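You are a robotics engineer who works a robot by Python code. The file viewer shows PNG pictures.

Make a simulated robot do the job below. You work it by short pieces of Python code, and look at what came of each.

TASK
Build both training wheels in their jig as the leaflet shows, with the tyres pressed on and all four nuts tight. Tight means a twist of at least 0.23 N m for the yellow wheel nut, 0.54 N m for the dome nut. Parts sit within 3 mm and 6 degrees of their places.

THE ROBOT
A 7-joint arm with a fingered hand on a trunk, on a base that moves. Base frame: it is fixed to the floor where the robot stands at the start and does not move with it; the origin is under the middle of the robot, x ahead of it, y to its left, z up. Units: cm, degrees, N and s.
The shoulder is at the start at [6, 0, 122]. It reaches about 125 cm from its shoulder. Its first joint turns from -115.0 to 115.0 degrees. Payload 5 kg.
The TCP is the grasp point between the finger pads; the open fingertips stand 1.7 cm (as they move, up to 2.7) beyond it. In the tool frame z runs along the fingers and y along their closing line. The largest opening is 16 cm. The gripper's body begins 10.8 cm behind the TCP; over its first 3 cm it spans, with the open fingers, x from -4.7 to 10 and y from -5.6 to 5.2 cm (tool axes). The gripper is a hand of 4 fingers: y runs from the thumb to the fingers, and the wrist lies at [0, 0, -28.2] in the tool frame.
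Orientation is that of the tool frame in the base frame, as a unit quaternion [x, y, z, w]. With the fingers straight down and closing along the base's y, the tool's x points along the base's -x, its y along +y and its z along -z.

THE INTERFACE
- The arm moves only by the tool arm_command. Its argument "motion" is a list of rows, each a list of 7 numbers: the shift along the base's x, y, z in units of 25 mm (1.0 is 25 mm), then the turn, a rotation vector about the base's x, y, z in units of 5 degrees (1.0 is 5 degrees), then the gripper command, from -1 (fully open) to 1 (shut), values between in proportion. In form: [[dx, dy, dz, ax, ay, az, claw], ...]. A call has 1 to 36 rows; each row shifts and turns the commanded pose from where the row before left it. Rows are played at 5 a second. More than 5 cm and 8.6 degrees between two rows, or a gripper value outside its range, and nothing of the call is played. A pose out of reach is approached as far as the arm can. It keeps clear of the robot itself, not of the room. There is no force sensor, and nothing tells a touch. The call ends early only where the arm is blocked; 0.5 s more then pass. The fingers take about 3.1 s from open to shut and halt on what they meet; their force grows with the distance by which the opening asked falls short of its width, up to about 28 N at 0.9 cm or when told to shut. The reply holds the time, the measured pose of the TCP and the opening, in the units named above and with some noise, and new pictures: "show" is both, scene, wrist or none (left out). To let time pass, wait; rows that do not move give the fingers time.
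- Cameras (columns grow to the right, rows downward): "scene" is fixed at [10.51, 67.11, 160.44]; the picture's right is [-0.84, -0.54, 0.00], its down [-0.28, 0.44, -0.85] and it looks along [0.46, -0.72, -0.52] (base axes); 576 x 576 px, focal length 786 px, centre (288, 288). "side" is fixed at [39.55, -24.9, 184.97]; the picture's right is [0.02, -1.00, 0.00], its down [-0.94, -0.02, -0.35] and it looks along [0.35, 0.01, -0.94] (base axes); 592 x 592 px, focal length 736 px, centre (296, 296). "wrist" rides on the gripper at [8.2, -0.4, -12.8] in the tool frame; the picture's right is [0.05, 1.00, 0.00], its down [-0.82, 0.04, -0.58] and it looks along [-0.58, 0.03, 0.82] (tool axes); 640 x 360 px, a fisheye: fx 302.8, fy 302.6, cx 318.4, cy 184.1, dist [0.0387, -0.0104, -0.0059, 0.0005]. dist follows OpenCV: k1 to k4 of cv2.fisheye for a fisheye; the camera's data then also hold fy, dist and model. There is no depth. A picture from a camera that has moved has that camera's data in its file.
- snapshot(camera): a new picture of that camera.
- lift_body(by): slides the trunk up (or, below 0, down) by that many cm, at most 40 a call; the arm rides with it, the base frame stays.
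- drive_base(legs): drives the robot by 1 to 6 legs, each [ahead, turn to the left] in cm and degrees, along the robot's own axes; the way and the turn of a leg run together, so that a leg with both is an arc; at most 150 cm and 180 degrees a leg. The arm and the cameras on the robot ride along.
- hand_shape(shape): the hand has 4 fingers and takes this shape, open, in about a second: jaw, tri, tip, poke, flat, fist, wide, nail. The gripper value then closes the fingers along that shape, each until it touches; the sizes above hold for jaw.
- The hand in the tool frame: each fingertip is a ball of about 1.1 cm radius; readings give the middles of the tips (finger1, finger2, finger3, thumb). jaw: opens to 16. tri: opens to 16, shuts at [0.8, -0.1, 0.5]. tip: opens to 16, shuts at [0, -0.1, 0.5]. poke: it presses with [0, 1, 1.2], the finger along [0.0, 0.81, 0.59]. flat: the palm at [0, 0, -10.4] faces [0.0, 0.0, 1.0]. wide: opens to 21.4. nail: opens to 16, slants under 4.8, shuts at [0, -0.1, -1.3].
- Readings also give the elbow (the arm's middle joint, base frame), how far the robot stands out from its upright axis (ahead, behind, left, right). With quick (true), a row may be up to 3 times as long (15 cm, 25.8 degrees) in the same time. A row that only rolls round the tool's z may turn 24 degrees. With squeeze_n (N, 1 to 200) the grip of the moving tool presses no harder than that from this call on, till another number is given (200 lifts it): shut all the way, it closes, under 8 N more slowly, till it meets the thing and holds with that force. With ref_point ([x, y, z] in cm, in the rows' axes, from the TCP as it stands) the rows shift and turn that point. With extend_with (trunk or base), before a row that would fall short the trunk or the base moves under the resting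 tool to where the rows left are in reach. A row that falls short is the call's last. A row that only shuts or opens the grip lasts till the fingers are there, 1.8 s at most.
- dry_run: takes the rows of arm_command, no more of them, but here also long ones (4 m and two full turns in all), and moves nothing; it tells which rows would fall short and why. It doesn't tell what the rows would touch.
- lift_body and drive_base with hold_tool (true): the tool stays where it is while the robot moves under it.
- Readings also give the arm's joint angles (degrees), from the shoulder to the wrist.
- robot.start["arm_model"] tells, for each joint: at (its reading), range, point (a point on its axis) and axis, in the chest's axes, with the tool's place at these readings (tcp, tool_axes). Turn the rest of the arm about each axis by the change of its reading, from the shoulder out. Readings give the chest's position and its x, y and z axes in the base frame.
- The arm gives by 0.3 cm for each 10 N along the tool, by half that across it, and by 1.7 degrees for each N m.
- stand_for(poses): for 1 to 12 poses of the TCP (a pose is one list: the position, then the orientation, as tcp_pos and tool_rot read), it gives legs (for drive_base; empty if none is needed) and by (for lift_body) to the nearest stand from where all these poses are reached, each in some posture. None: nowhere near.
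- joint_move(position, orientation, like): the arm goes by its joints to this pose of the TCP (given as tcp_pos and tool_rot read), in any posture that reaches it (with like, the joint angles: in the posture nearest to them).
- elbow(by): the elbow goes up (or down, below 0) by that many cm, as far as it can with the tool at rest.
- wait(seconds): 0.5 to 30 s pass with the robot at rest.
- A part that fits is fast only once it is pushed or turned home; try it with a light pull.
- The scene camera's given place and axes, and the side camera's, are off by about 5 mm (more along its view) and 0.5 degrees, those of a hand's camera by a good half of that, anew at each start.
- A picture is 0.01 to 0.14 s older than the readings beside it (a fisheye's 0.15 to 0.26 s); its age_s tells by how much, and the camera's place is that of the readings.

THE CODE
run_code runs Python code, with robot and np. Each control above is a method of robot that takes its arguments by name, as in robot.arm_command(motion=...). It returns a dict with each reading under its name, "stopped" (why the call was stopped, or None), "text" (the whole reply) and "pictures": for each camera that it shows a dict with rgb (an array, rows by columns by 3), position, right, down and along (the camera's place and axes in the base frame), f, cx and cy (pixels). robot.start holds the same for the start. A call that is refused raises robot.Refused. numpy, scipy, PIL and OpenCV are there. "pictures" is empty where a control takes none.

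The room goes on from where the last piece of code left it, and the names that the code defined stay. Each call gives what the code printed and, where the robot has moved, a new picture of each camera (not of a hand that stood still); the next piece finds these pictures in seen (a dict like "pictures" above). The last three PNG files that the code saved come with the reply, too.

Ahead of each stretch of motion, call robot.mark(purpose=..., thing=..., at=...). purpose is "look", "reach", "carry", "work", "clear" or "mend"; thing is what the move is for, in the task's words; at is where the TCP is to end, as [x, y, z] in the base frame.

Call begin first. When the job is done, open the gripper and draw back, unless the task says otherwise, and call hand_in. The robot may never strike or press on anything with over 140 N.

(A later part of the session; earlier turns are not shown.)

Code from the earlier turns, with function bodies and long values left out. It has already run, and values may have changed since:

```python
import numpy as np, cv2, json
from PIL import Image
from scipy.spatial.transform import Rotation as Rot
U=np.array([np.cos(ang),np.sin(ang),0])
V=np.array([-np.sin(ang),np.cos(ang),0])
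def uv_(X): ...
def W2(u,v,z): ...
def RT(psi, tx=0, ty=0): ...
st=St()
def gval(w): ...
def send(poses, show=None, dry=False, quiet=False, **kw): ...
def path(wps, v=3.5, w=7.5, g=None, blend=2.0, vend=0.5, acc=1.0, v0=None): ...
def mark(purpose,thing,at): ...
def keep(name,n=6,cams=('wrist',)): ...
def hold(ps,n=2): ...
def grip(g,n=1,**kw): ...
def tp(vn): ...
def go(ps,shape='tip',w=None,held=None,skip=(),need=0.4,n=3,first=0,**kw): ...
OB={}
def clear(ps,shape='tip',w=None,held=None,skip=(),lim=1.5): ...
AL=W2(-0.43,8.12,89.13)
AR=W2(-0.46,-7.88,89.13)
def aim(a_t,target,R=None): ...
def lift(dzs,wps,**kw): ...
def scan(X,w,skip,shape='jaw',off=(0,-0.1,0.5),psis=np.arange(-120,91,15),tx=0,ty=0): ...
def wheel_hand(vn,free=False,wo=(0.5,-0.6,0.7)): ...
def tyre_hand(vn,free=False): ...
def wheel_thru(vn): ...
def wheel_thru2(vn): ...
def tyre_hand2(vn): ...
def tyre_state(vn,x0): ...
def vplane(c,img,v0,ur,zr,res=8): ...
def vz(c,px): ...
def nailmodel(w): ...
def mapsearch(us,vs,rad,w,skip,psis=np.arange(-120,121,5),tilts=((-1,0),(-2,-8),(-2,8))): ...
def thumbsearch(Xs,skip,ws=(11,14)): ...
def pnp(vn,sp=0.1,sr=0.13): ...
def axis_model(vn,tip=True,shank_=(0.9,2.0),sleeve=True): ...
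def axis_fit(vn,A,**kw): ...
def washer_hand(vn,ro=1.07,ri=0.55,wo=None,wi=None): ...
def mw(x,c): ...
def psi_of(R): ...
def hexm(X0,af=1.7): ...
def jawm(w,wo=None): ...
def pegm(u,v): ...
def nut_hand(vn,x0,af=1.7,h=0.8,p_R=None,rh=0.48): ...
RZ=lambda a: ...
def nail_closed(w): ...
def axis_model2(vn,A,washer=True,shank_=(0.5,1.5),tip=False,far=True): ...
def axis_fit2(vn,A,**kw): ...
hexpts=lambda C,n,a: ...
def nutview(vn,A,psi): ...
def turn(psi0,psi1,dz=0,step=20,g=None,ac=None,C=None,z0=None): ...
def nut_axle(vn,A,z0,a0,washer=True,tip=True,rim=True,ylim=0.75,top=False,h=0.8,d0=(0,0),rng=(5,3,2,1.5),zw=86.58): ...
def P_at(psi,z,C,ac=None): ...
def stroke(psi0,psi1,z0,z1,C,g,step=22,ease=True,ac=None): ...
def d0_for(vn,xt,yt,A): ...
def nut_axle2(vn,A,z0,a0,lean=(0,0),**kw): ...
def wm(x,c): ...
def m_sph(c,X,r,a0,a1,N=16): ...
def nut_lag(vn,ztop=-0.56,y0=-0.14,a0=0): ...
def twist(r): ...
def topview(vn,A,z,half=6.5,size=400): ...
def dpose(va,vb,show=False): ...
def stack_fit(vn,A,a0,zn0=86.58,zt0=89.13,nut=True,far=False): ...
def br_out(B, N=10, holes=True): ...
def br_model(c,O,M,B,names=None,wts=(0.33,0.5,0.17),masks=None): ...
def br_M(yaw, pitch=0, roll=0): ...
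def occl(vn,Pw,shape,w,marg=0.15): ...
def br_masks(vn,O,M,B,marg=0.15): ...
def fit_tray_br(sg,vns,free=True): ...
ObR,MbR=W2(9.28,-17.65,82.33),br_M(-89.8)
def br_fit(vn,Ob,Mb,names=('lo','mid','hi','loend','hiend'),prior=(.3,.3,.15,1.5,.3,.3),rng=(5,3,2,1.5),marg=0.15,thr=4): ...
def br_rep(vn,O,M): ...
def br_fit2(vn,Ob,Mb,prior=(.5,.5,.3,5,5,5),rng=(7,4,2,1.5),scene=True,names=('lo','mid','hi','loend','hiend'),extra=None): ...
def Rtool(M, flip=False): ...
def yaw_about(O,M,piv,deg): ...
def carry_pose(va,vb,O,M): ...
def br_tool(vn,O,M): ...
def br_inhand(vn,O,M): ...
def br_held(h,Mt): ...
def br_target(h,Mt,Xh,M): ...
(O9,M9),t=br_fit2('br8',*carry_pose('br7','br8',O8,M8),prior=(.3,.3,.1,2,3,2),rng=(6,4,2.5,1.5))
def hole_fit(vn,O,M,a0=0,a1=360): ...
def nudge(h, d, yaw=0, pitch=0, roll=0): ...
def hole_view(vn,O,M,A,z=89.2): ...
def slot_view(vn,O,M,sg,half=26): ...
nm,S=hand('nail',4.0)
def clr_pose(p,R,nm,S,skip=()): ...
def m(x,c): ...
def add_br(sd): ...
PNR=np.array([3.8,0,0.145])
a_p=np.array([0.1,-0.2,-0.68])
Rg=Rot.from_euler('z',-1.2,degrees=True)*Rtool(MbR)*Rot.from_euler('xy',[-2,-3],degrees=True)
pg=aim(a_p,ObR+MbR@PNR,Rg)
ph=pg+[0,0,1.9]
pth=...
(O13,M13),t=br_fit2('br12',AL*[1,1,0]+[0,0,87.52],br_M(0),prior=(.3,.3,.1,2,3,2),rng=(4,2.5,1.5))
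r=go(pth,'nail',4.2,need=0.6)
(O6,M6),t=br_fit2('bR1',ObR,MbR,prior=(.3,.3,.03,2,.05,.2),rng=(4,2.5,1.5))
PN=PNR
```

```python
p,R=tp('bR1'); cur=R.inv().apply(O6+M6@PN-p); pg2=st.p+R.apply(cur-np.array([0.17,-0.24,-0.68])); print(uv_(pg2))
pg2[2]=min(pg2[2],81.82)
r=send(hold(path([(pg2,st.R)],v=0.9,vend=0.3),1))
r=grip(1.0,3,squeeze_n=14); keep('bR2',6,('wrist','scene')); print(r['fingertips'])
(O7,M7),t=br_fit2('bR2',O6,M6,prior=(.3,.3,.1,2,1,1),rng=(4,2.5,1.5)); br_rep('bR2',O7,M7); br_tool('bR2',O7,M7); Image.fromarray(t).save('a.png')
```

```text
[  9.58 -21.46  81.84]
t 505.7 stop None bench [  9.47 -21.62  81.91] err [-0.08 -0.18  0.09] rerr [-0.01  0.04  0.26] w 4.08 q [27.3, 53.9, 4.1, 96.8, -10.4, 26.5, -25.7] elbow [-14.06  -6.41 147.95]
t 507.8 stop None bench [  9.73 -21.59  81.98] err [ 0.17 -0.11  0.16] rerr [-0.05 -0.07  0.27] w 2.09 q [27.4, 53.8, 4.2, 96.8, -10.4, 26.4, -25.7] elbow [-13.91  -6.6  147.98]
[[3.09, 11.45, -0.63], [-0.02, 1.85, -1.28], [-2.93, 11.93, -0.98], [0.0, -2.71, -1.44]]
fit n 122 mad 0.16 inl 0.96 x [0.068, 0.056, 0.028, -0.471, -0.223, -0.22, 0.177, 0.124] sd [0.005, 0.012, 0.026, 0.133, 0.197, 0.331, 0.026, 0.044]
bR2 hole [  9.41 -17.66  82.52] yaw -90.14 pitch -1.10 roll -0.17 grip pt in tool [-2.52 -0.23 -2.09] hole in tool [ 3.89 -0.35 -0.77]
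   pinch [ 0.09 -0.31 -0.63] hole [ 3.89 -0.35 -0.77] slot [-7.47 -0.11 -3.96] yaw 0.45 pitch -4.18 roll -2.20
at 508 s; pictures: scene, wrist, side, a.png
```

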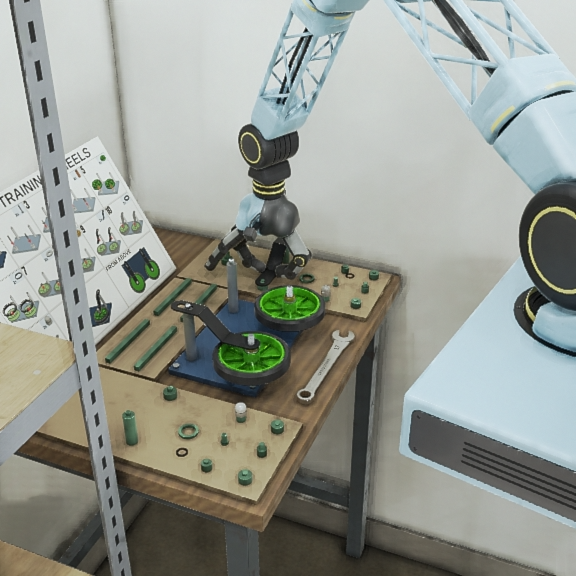

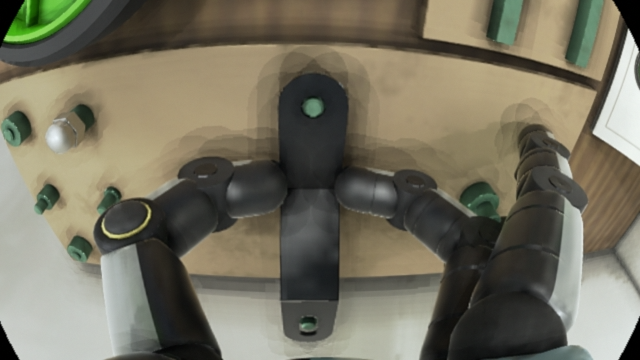

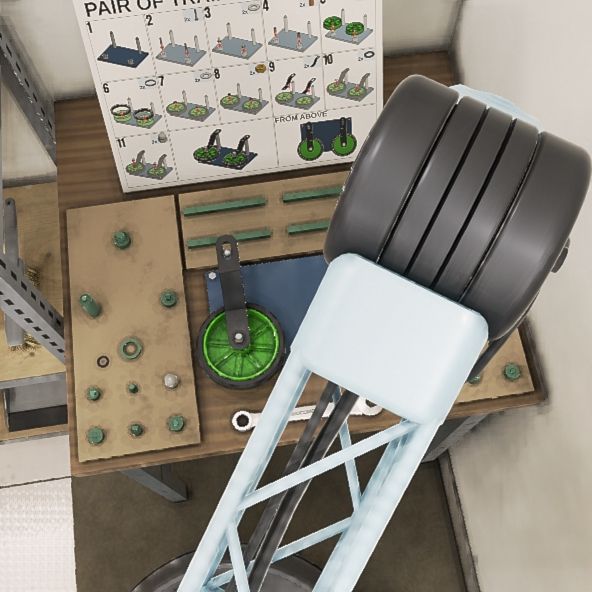

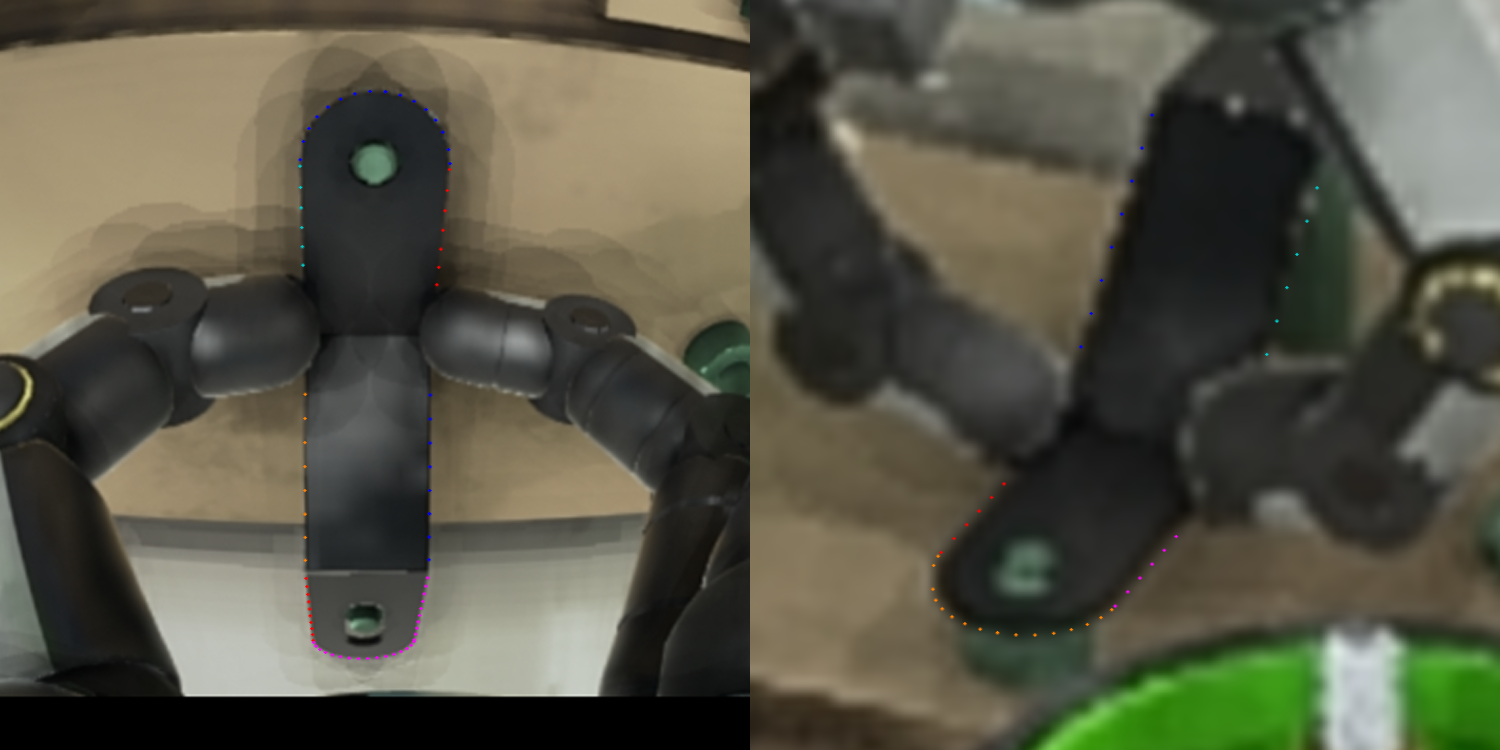

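```python
mark('carry','right bracket',W2(3.3,-7.88,88))
s=[(st.p+[0,0,dz],st.R,st.g) for dz in (0.25,0.55)]
r=send(hold(s,2),show='wrist'); keep('bR3',6,('wrist','scene')); print(r['fingertips'])
(O8,M8),t=br_fit2('bR3',*carry_pose('bR2','bR3',O7,M7),prior=(.3,.3,.1,2,3,2),rng=(6,4,2.5,1.5)); br_rep('bR3',O8,M8); br_tool('bR3',O8,M8); Image.fromarray(t).save('a.png')
```

```text
t 508.7 stop None bench [  9.69 -21.55  82.4 ] err [ 0.12 -0.07  0.03] rerr [ 0.05 -0.01  0.27] w 2.05 q [27.4, 53.4, 4.2, 96.9, -10.4, 26.7, -25.7] elbow [-14.09  -6.63 148.25]
[[3.09, 11.45, -0.63], [-0.02, 1.85, -1.28], [-3.01, 11.68, -0.86], [0.0, -2.71, -1.44]]
fit n 123 mad 0.21 inl 0.93 x [0.003, -0.007, -0.037, -0.159, 0.424, -0.323, 0.159, 0.09] sd [0.005, 0.012, 0.027, 0.142, 0.213, 0.358, 0.032, 0.056]
bR3 hole [  9.37 -17.64  82.87] yaw -90.29 pitch -0.78 roll -0.54 grip pt in tool [-2.53 -0.23 -2.05] hole in tool [ 3.88 -0.34 -0.68]
   pinch [ 0.07 -0.32 -0.58] hole [ 3.88 -0.34 -0.68] slot [-7.46 -0.1  -3.96] yaw 0.31 pitch -3.75 roll -2.53
at 509 s; pictures: scene, wrist, side, a.png
```

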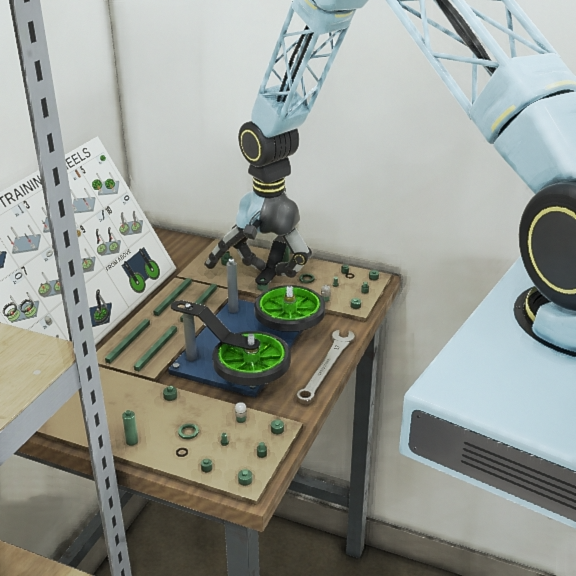

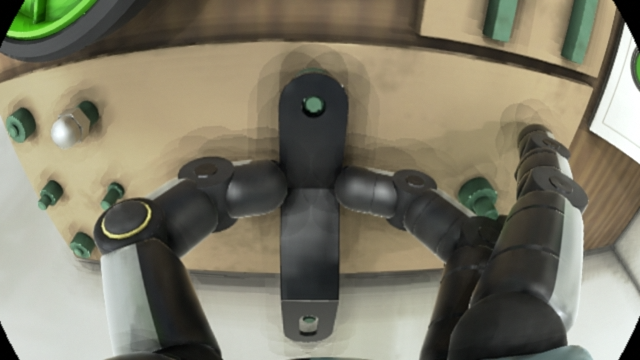

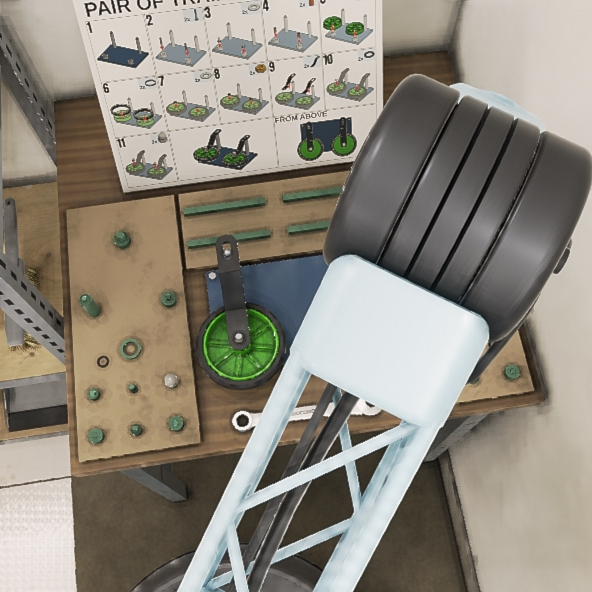

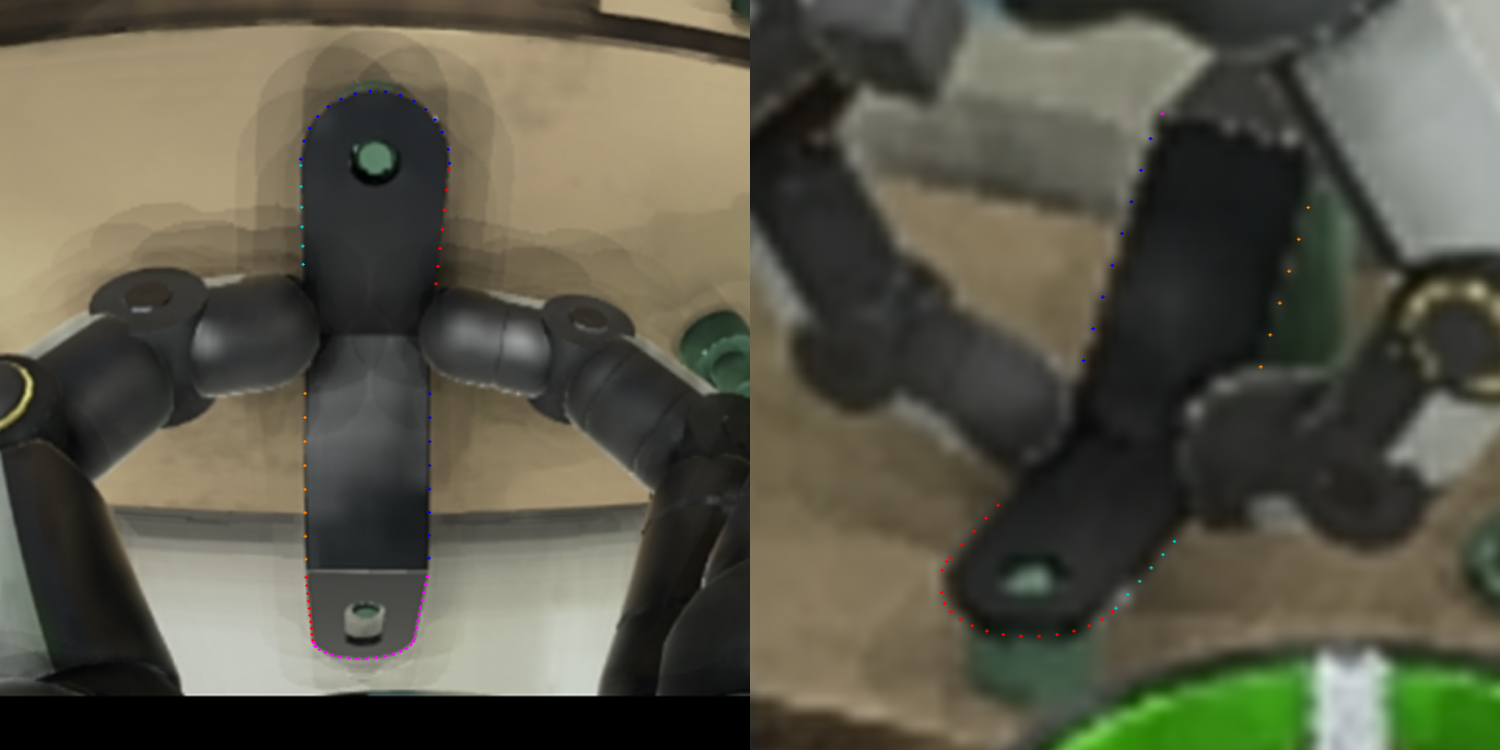

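```python
h,Mt=br_inhand('bR3',O8,M8)
pT,RT_=br_target(h,Mt,AR*[1,1,0]+[0,0,89.85]-0.08*U,br_M(-0.3,-0.9)); print(uv_(pT),psi_of(RT_))
Rm=Rot.from_euler('z',-22,degrees=True)*RT_
pth=lift([0.3,0.9,1.8,3.0],[(st.p+[0,0,5.5],st.R),(W2(4.0,-17.5,92.8),Rm),(W2(3.4,-11,91.5),RT_),(pT+[0,0,0.9],RT_),(pT,RT_)],v=1.9,w=6.5,acc=0.6,blend=1.5,vend=0.3)
print([c for c in clear(pth,'nail',2.1,br_held(h,Mt)) if c[0][2]>3][:8])
mark('carry','right bracket',pT)
r=go(pth,'nail',2.1,br_held(h,Mt),need=0.5,first=5); keep('bR4',8,('wrist','scene')); print(r['fingertips'])
(O9,M9),t=br_fit2('bR4',*carry_pose('bR3','bR4',O8,M8),prior=(.3,.3,.1,2,3,2),rng=(6,4,2.5,1.5)); br_rep('bR4',O9,M9); br_tool('bR4',O9,M9); Image.fromarray(t).save('a.png')
Image.fromarray(hole_view('bR4',O9,M9,AR,89.22)).save('b.png')
```

```text
[ 3.35 -7.6  89.36] -0.6466351182482413
[((0.1, 'idle', 12), 'pinR'), ((0.53, 'idle', 12), 'postR'), ((0.58, 'idle', 23), 'BM6L'), ((0.7, 'idle', 23), 'BM5L'), ((0.88, 'idle', 22), 'BM7L'), ((0.97, 'held', 23), 'axleR'), ((1.09, 'idle', 23), 'BM4L'), ((1.33, 'idle', 23), 'BHiL')]
24 rows [((0.1, 'idle', 12), 'pinR'), ((0.28, 'held', 0), 'brPostR'), ((0.53, 'idle', 12), 'postR'), ((0.58, 'idle', 23), 'BM6L'), ((0.62, 'held', 0), 'brLoPegR')]
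Traceback (most recent call last):
  File "code240", line 7, in <module>
    r=go(pth,'nail',2.1,br_held(h,Mt),need=0.5,first=5); keep('bR4',8,('wrist','scene')); print(r['fingertips'])
  File "code26", line 5, in go
    assert not bad,bad
           ^^^^^^^
AssertionError: [((0.1, 'idle', 12), 'pinR')]
at 509 s; pictures: none, as the robot has not moved
```

```python
Rm=Rot.from_euler('z',-25,degrees=True)*RT_
pth=lift([0.3,0.9,1.8,3.0],[(st.p+[0,0,7.5],st.R),(W2(4.0,-19,94.0),Rm),(W2(3.3,-12,92.3),RT_),(pT+[0,0,0.9],RT_),(pT,RT_)],v=2.0,w=6.5,acc=0.6,blend=1.5,vend=0.3)
print([c for c in clear(pth,'nail',2.1,br_held(h,Mt)) if c[0][2]>3][:8])
r=go(pth,'nail',2.1,br_held(h,Mt),need=0.55,first=5); keep('bR4',8,('wrist','scene')); print(r['fingertips'])
(O9,M9),t=br_fit2('bR4',*carry_pose('bR3','bR4',O8,M8),prior=(.3,.3,.1,2,3,2),rng=(6,4,2.5,1.5)); br_rep('bR4',O9,M9); br_tool('bR4',O9,M9); Image.fromarray(t).save('a.png')
Image.fromarray(hole_view('bR4',O9,M9,AR,89.22)).save('b.png')
```

```text
[((0.58, 'idle', 24), 'BM6L'), ((0.7, 'idle', 24), 'BM5L'), ((0.88, 'idle', 23), 'BM7L'), ((0.97, 'held', 24), 'axleR'), ((1.09, 'idle', 24), 'BM4L'), ((1.33, 'idle', 24), 'BHiL'), ((1.47, 'idle', 24), 'BM3L'), ((1.49, 'idle', 13), 'pinR')]
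25 rows [((0.28, 'held', 0), 'brPostR'), ((0.58, 'idle', 24), 'BM6L'), ((0.62, 'held', 0), 'brLoPegR'), ((0.63, 'idle', 0), 'wpegpinR'), ((0.7, 'idle', 24), 'BM5L')]
t 514.8 stop None bench [ 3.64 -7.57 89.33] err [ 0.28  0.08 -0.02] rerr [ 0.27 -0.21  0.5 ] w 1.81 q [42.8, 43.6, 29.3, 116.7, -36.4, 27.3, -88.1] elbow [-23.96  -8.8  155.8 ]
[[3.06, 10.85, -0.23], [-0.02, 1.85, -1.28], [-3.04, 10.97, -0.21], [-0.03, -2.52, -1.24]]
fit n 121 mad 0.28 inl 0.83 x [-0.042, -0.164, -0.122, -0.016, 2.148, 3.38, 0.198, -0.047] sd [0.015, 0.006, 0.029, 0.18, 0.2, 0.419, 0.056, 0.034]
bR4 hole [-0.24 -7.96 89.44] yaw 0.05 pitch 1.49 roll 3.62 grip pt in tool [-2.48 -0.4  -1.94] hole in tool [ 3.87 -0.4  -0.33]
   pinch [ 0.07 -0.39 -0.37] hole [ 3.87 -0.4  -0.33] slot [-7.34 -0.41 -4.04] yaw 0.26 pitch -1.60 roll 0.84
at 515 s; pictures: scene, wrist, side, a.png, b.png
```

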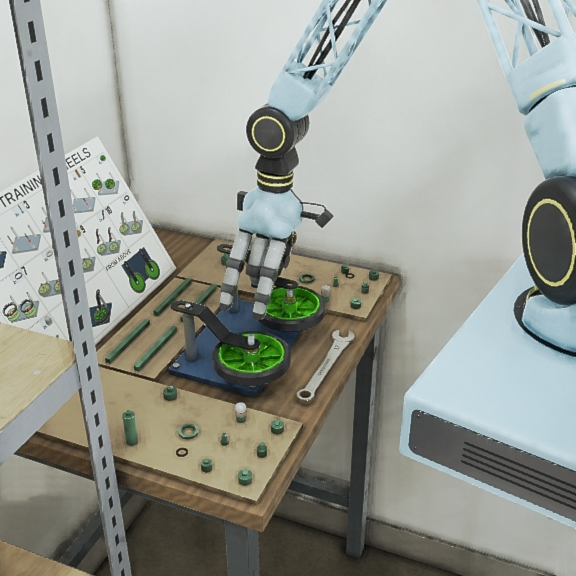

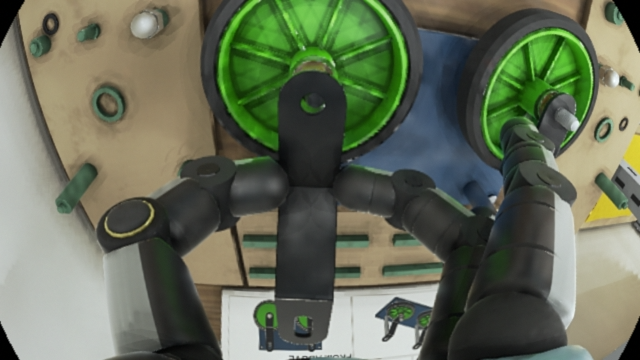

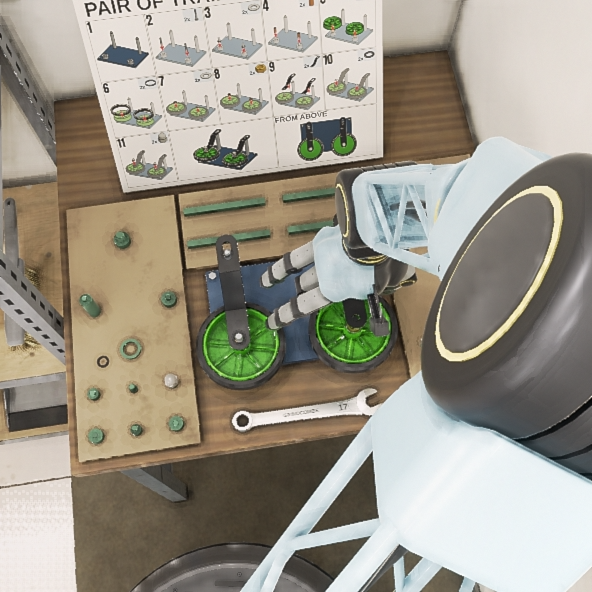

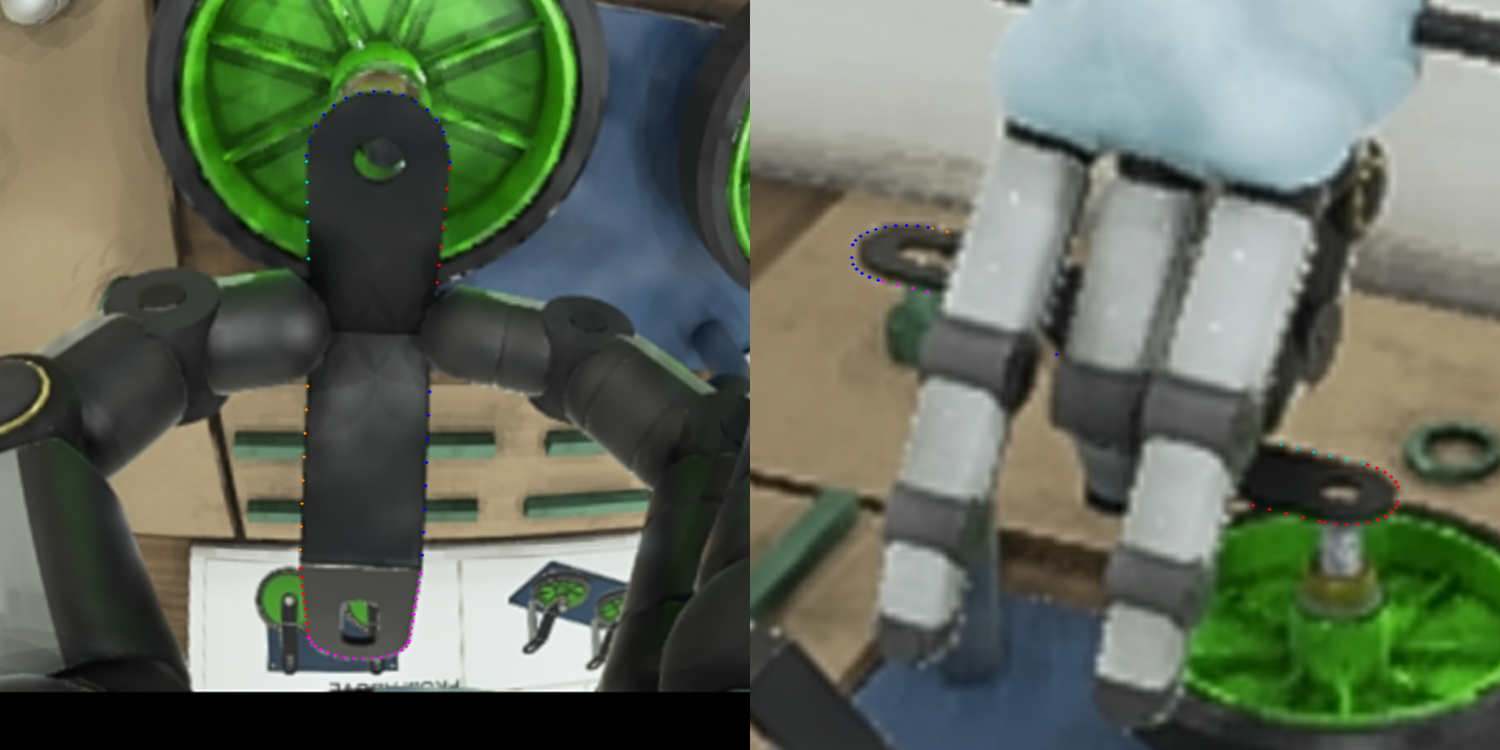

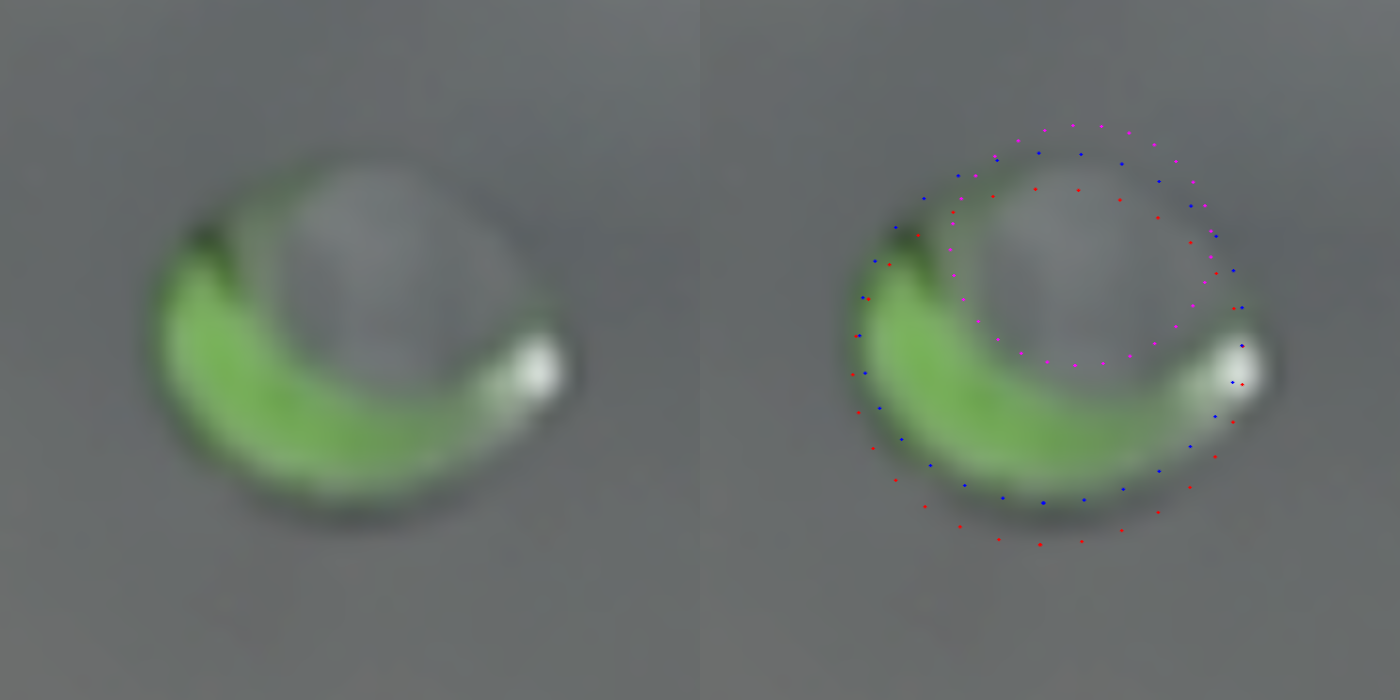

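```python
h,Mt=br_inhand('bR4',O9,M9)
p1,R1=nudge(h,(-0.1,0.12,0.08),yaw=-0.1,pitch=-2.2,roll=-2.8)
r=send(hold([(0.5*(p1+st.p)+[0,0,0.04],Rot.from_rotvec(0.5*(R1*st.R.inv()).as_rotvec())*st.R,st.g),(p1,R1,st.g)],3),show='wrist'); keep('bR5',8,('wrist','scene'))
(O10,M10),t=br_fit2('bR5',*carry_pose('bR4','bR5',O9,M9),prior=(.3,.3,.1,2,3,2),rng=(4,2.5,1.5)); br_rep('bR5',O10,M10); br_tool('bR5',O10,M10); Image.fromarray(t).save('a.png')
Image.fromarray(hole_view('bR5',O10,M10,AR,89.22)).save('b.png')
```

```text
t 515.9 stop None bench [ 3.32 -7.59 89.3 ] err [ 0.09 -0.08  0.03] rerr [-0.08 -0.2   0.28] w 1.79 q [38.3, 42.6, 25.8, 116.6, -38.3, 28.3, -84.3] elbow [-22.13  -6.77 156.02]
fit n 121 mad 0.25 inl 0.87 x [-0.005, 0.006, -0.019, 0.135, 0.146, 0.264, 0.092, -0.081] sd [0.012, 0.006, 0.027, 0.161, 0.191, 0.401, 0.046, 0.028]
bR5 hole [-0.56 -7.96 89.54] yaw -0.12 pitch -0.61 roll 0.71 grip pt in tool [-2.47 -0.39 -1.92] hole in tool [ 3.87 -0.4  -0.29]
   pinch [ 0.07 -0.38 -0.34] hole [ 3.87 -0.4  -0.29] slot [-7.33 -0.4  -4.03] yaw 0.39 pitch -1.46 roll 1.11
at 516 s; pictures: scene, wrist, side, a.png, b.png
```

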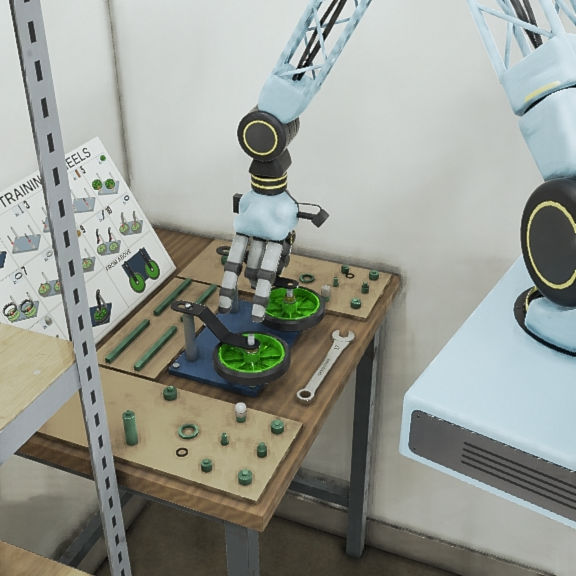

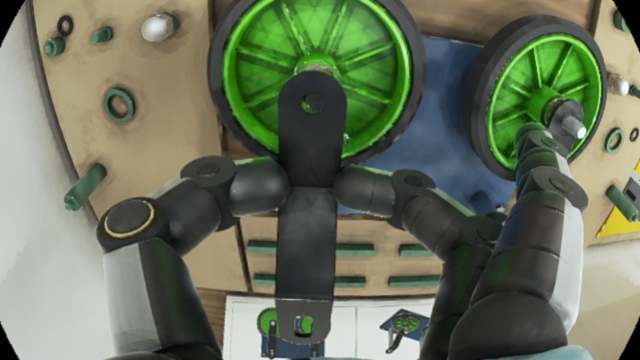

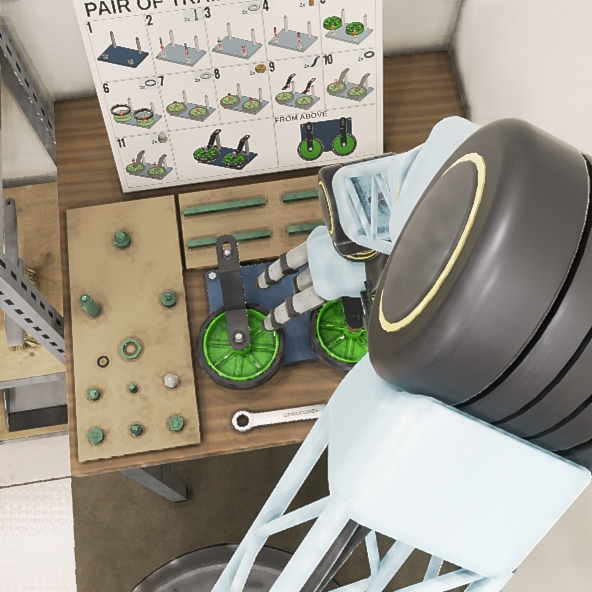

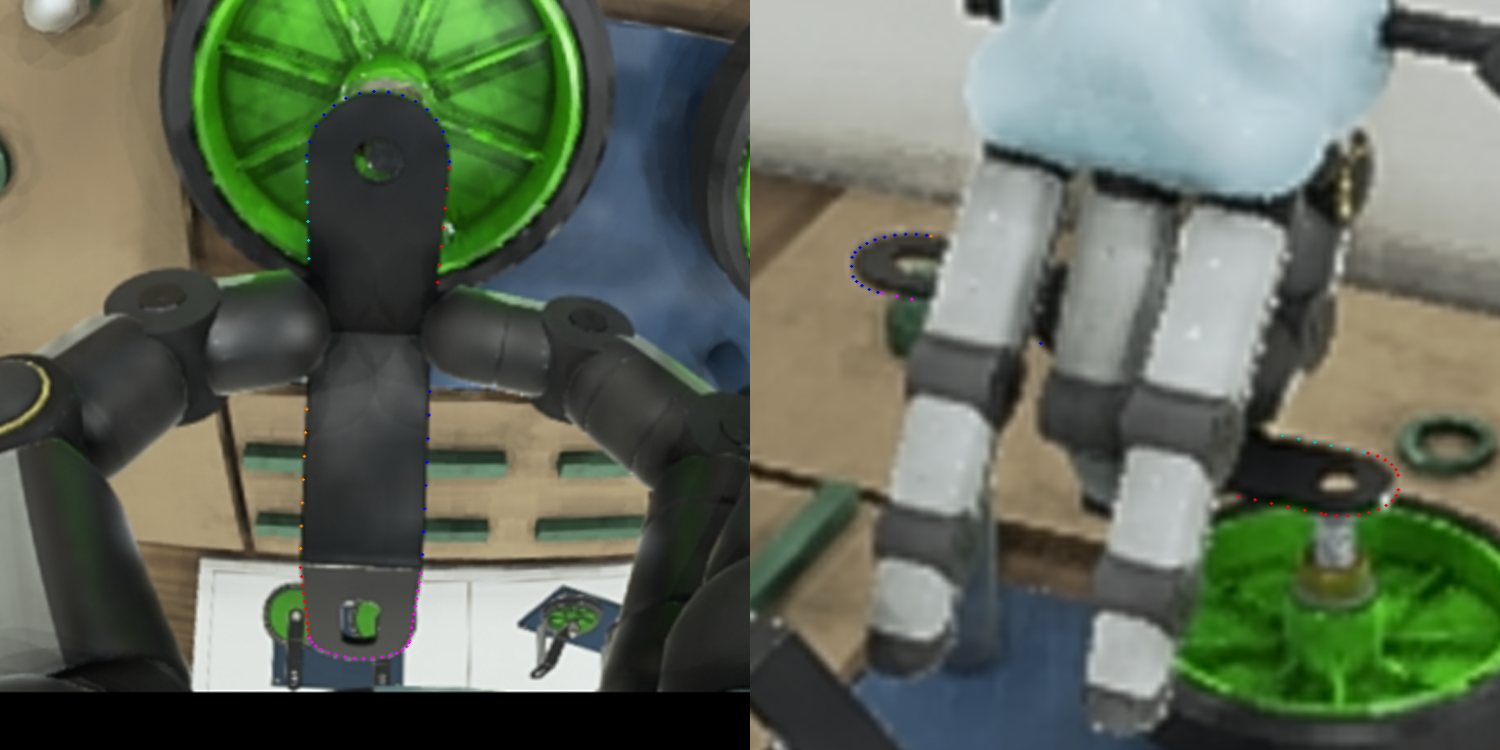

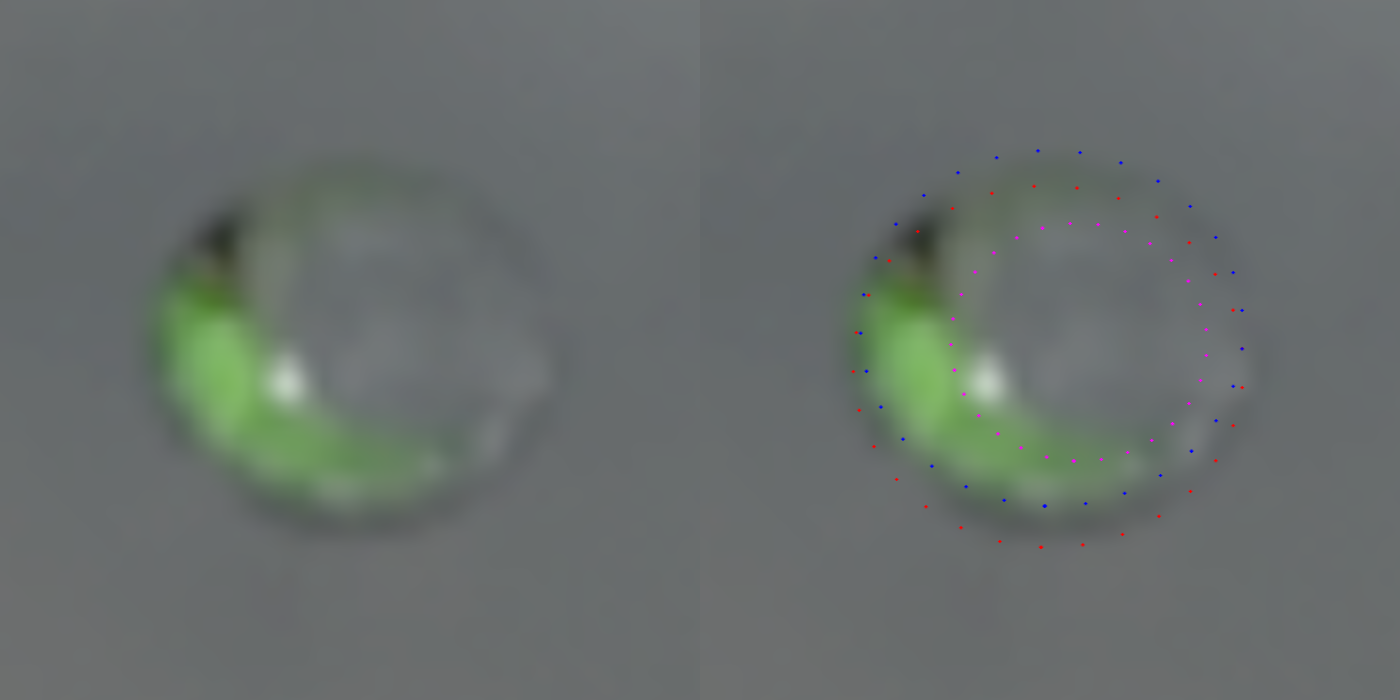

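```python
p1,R1=nudge(h,(0.04,0.16,-0.03))
r=send(hold([(p1,R1,st.g)],3),show='wrist'); keep('bR6',8,('wrist','scene'))
O11,M11=carry_pose('bR5','bR6',O10,M10); br_rep('bR6',O11,M11)
Image.fromarray(hole_view('bR6',O11,M11,AR,89.22)).save('b.png')
```

```text
t 516.8 stop None bench [ 3.42 -7.46 89.15] err [ 0.16 -0.11 -0.09] rerr [-0.09 -0.11  0.32] w 1.79 q [38.0, 42.7, 25.7, 116.7, -38.3, 28.2, -84.1] elbow [-22.16  -6.5  156.04]
bR6 hole [-0.46 -7.83 89.39] yaw -0.09 pitch -0.69 roll 0.72 grip pt in tool [-2.47 -0.39 -1.92] hole in tool [ 3.87 -0.4  -0.29]
at 517 s; pictures: scene, wrist, side, b.png
```

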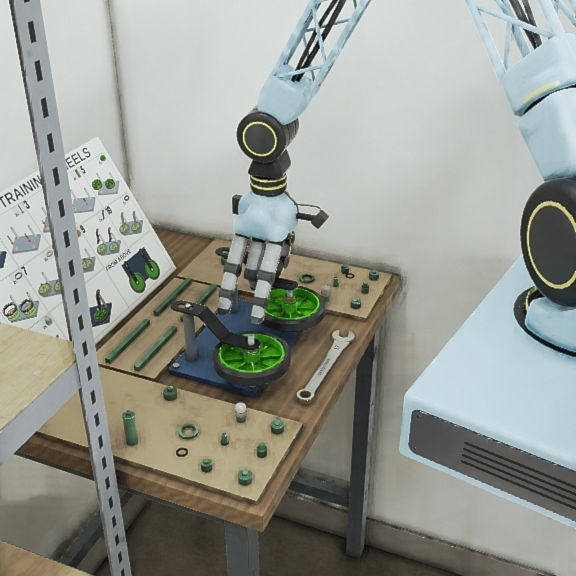

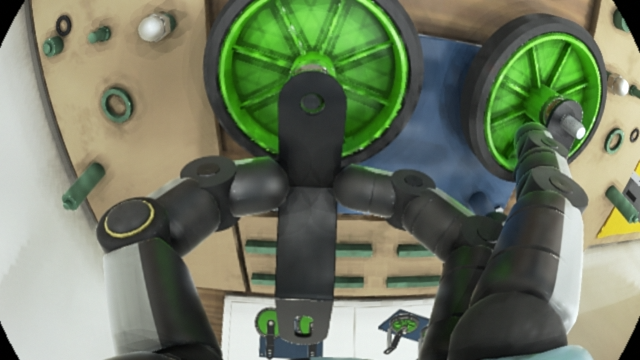

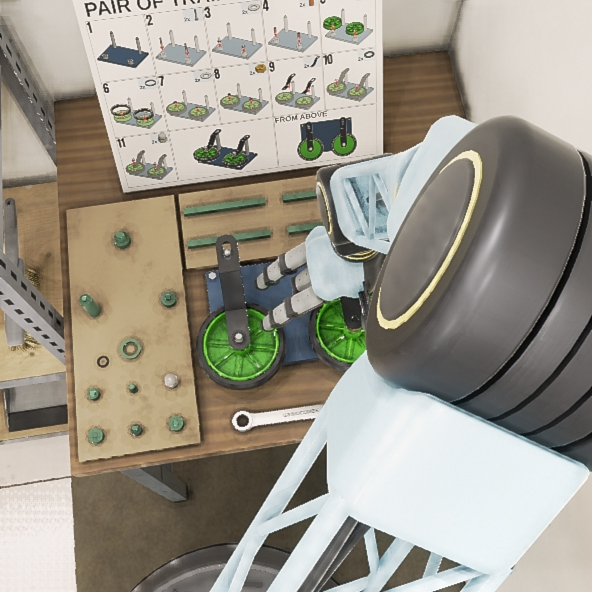

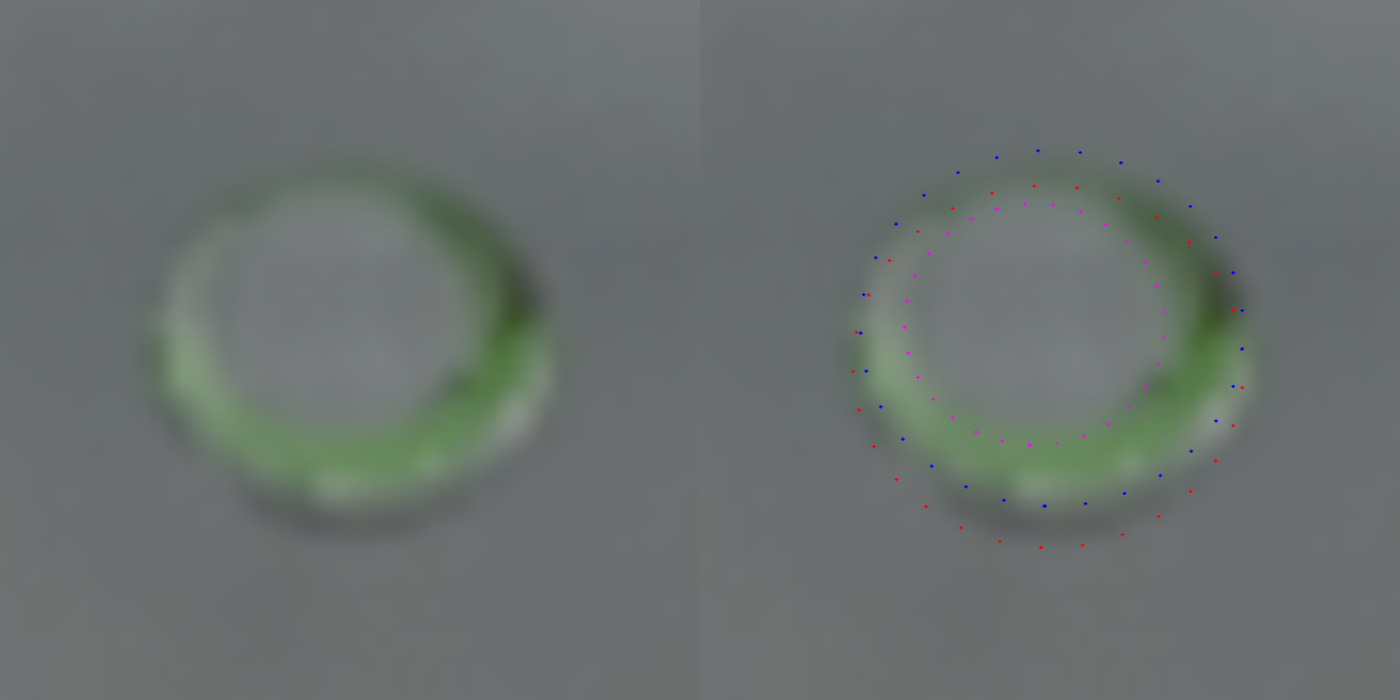

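```python
s=[(st.p+[0,0,-dz]-0.02*V,st.R,st.g) for dz in (0.1,0.3,0.55,0.8,0.95)]
r=send(hold(s,3),show='wrist'); keep('bR7',8,('wrist','scene'))
(O11,M11),t=br_fit2('bR7',*carry_pose('bR5','bR7',O10,M10),prior=(.3,.3,.1,2,3,2),rng=(4,2.5,1.5)); br_rep('bR7',O11,M11); br_tool('bR7',O11,M11); Image.fromarray(t).save('a.png')
Image.fromarray(slot_view('bR7',O11,M11,-1)).save('b.png')
```

```text
t 518.5 stop None bench [ 3.36 -7.45 88.29] err [ 0.09 -0.08 -0.  ] rerr [-0.01 -0.14  0.38] w 1.79 q [37.5, 43.5, 25.0, 116.5, -38.9, 27.4, -83.6] elbow [-21.7   -6.81 155.49]
fit n 122 mad 0.24 inl 0.80 x [-0.024, 0.085, 0.022, -0.125, -0.144, -1.781, 0.07, -0.063] sd [0.016, 0.006, 0.024, 0.16, 0.176, 0.433, 0.04, 0.027]
bR7 hole [-0.55 -7.78 88.56] yaw -0.15 pitch -0.79 roll -0.99 grip pt in tool [-2.45 -0.31 -1.94] hole in tool [ 3.9  -0.36 -0.33]
   pinch [ 0.09 -0.34 -0.37] hole [ 3.9  -0.36 -0.33] slot [-7.31 -0.26 -4.04] yaw 0.26 pitch -1.60 roll -0.68
at 519 s; pictures: scene, wrist, side, a.png, b.png
```

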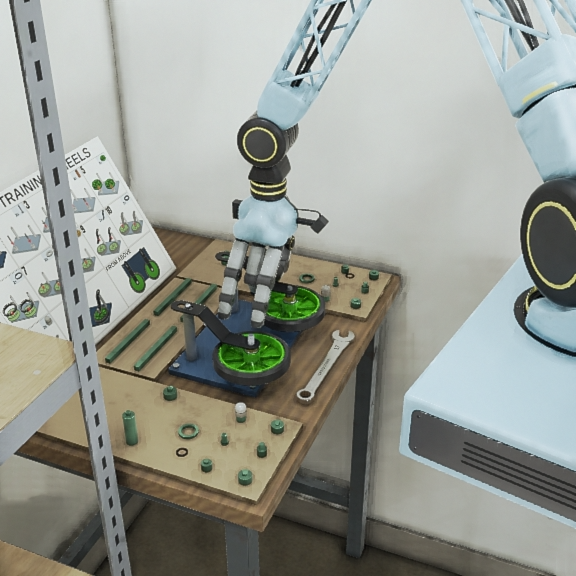

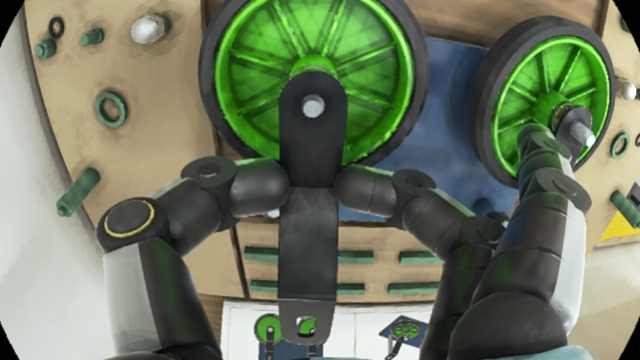

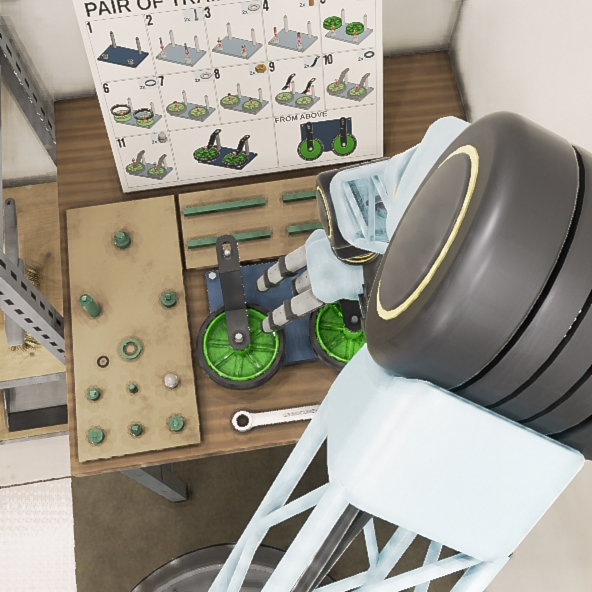

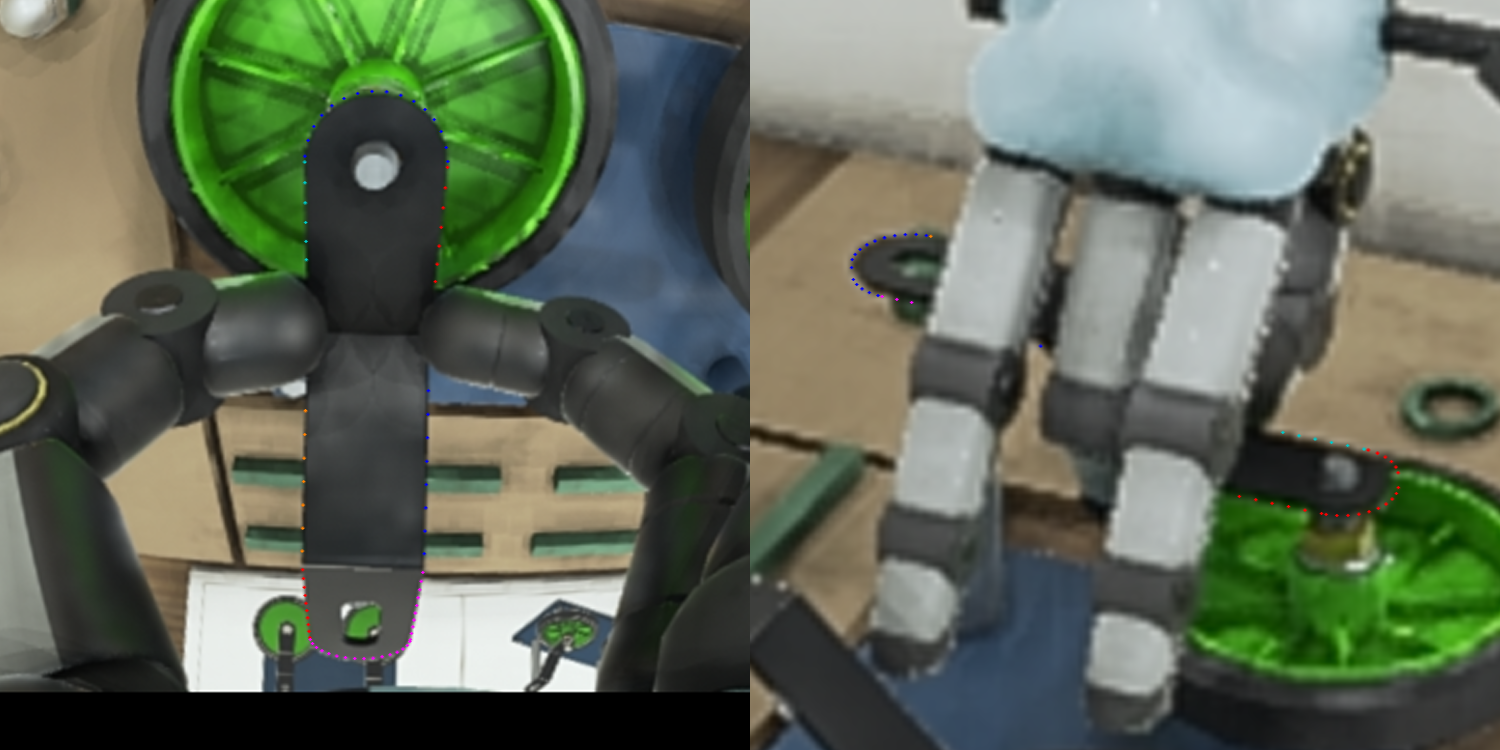

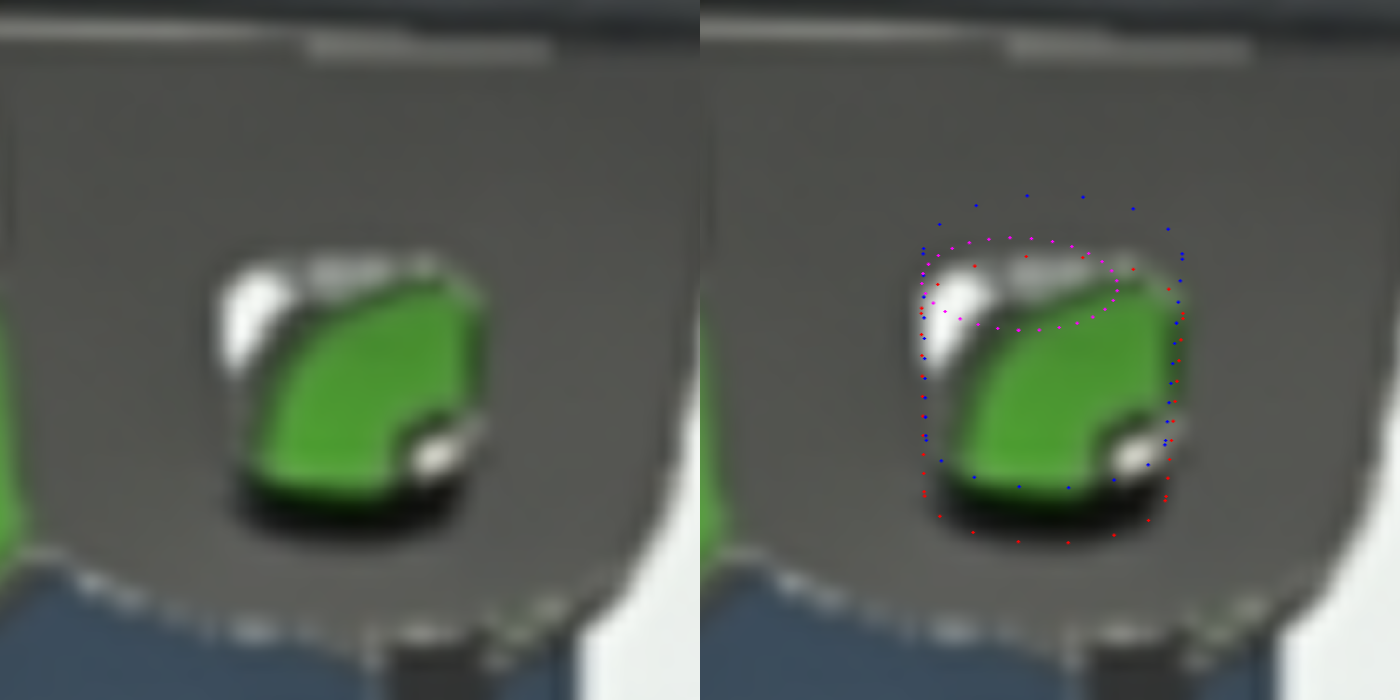

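```python
s=[(st.p+[0,0,-dz],st.R,st.g) for dz in (0.15,0.35)]
r=send(hold(s,3),show='wrist'); keep('bR8',8,('wrist','scene'))
(O12,M12),t=br_fit2('bR8',*carry_pose('bR7','bR8',O11,M11),prior=(.3,.3,.1,2,3,2),rng=(4,2.5,1.5)); br_rep('bR8',O12,M12); br_tool('bR8',O12,M12)
Image.fromarray(slot_view('bR8',O12,M12,-1)).save('b.png')
```

```text
t 519.6 stop None bench [ 3.51 -7.48 87.97] err [ 0.24 -0.08  0.02] rerr [-0.03 -0.21  0.37] w 1.79 q [37.3, 43.7, 24.7, 116.5, -39.1, 27.1, -83.4] elbow [-21.66  -7.01 155.39]
fit n 115 mad 0.24 inl 0.88 x [0.028, 0.009, 0.019, -0.031, -0.213, -0.196, 0.349, -0.026] sd [0.011, 0.005, 0.026, 0.143, 0.198, 0.384, 0.036, 0.031]
bR8 hole [-0.37 -7.8  88.28] yaw -0.19 pitch -0.93 roll -1.22 grip pt in tool [-2.48 -0.3  -1.96] hole in tool [ 3.88 -0.35 -0.38]
   pinch [ 0.07 -0.33 -0.4 ] hole [ 3.88 -0.35 -0.38] slot [-7.35 -0.25 -4.04] yaw 0.23 pitch -1.81 roll -0.87
at 520 s; pictures: scene, wrist, side, b.png
```

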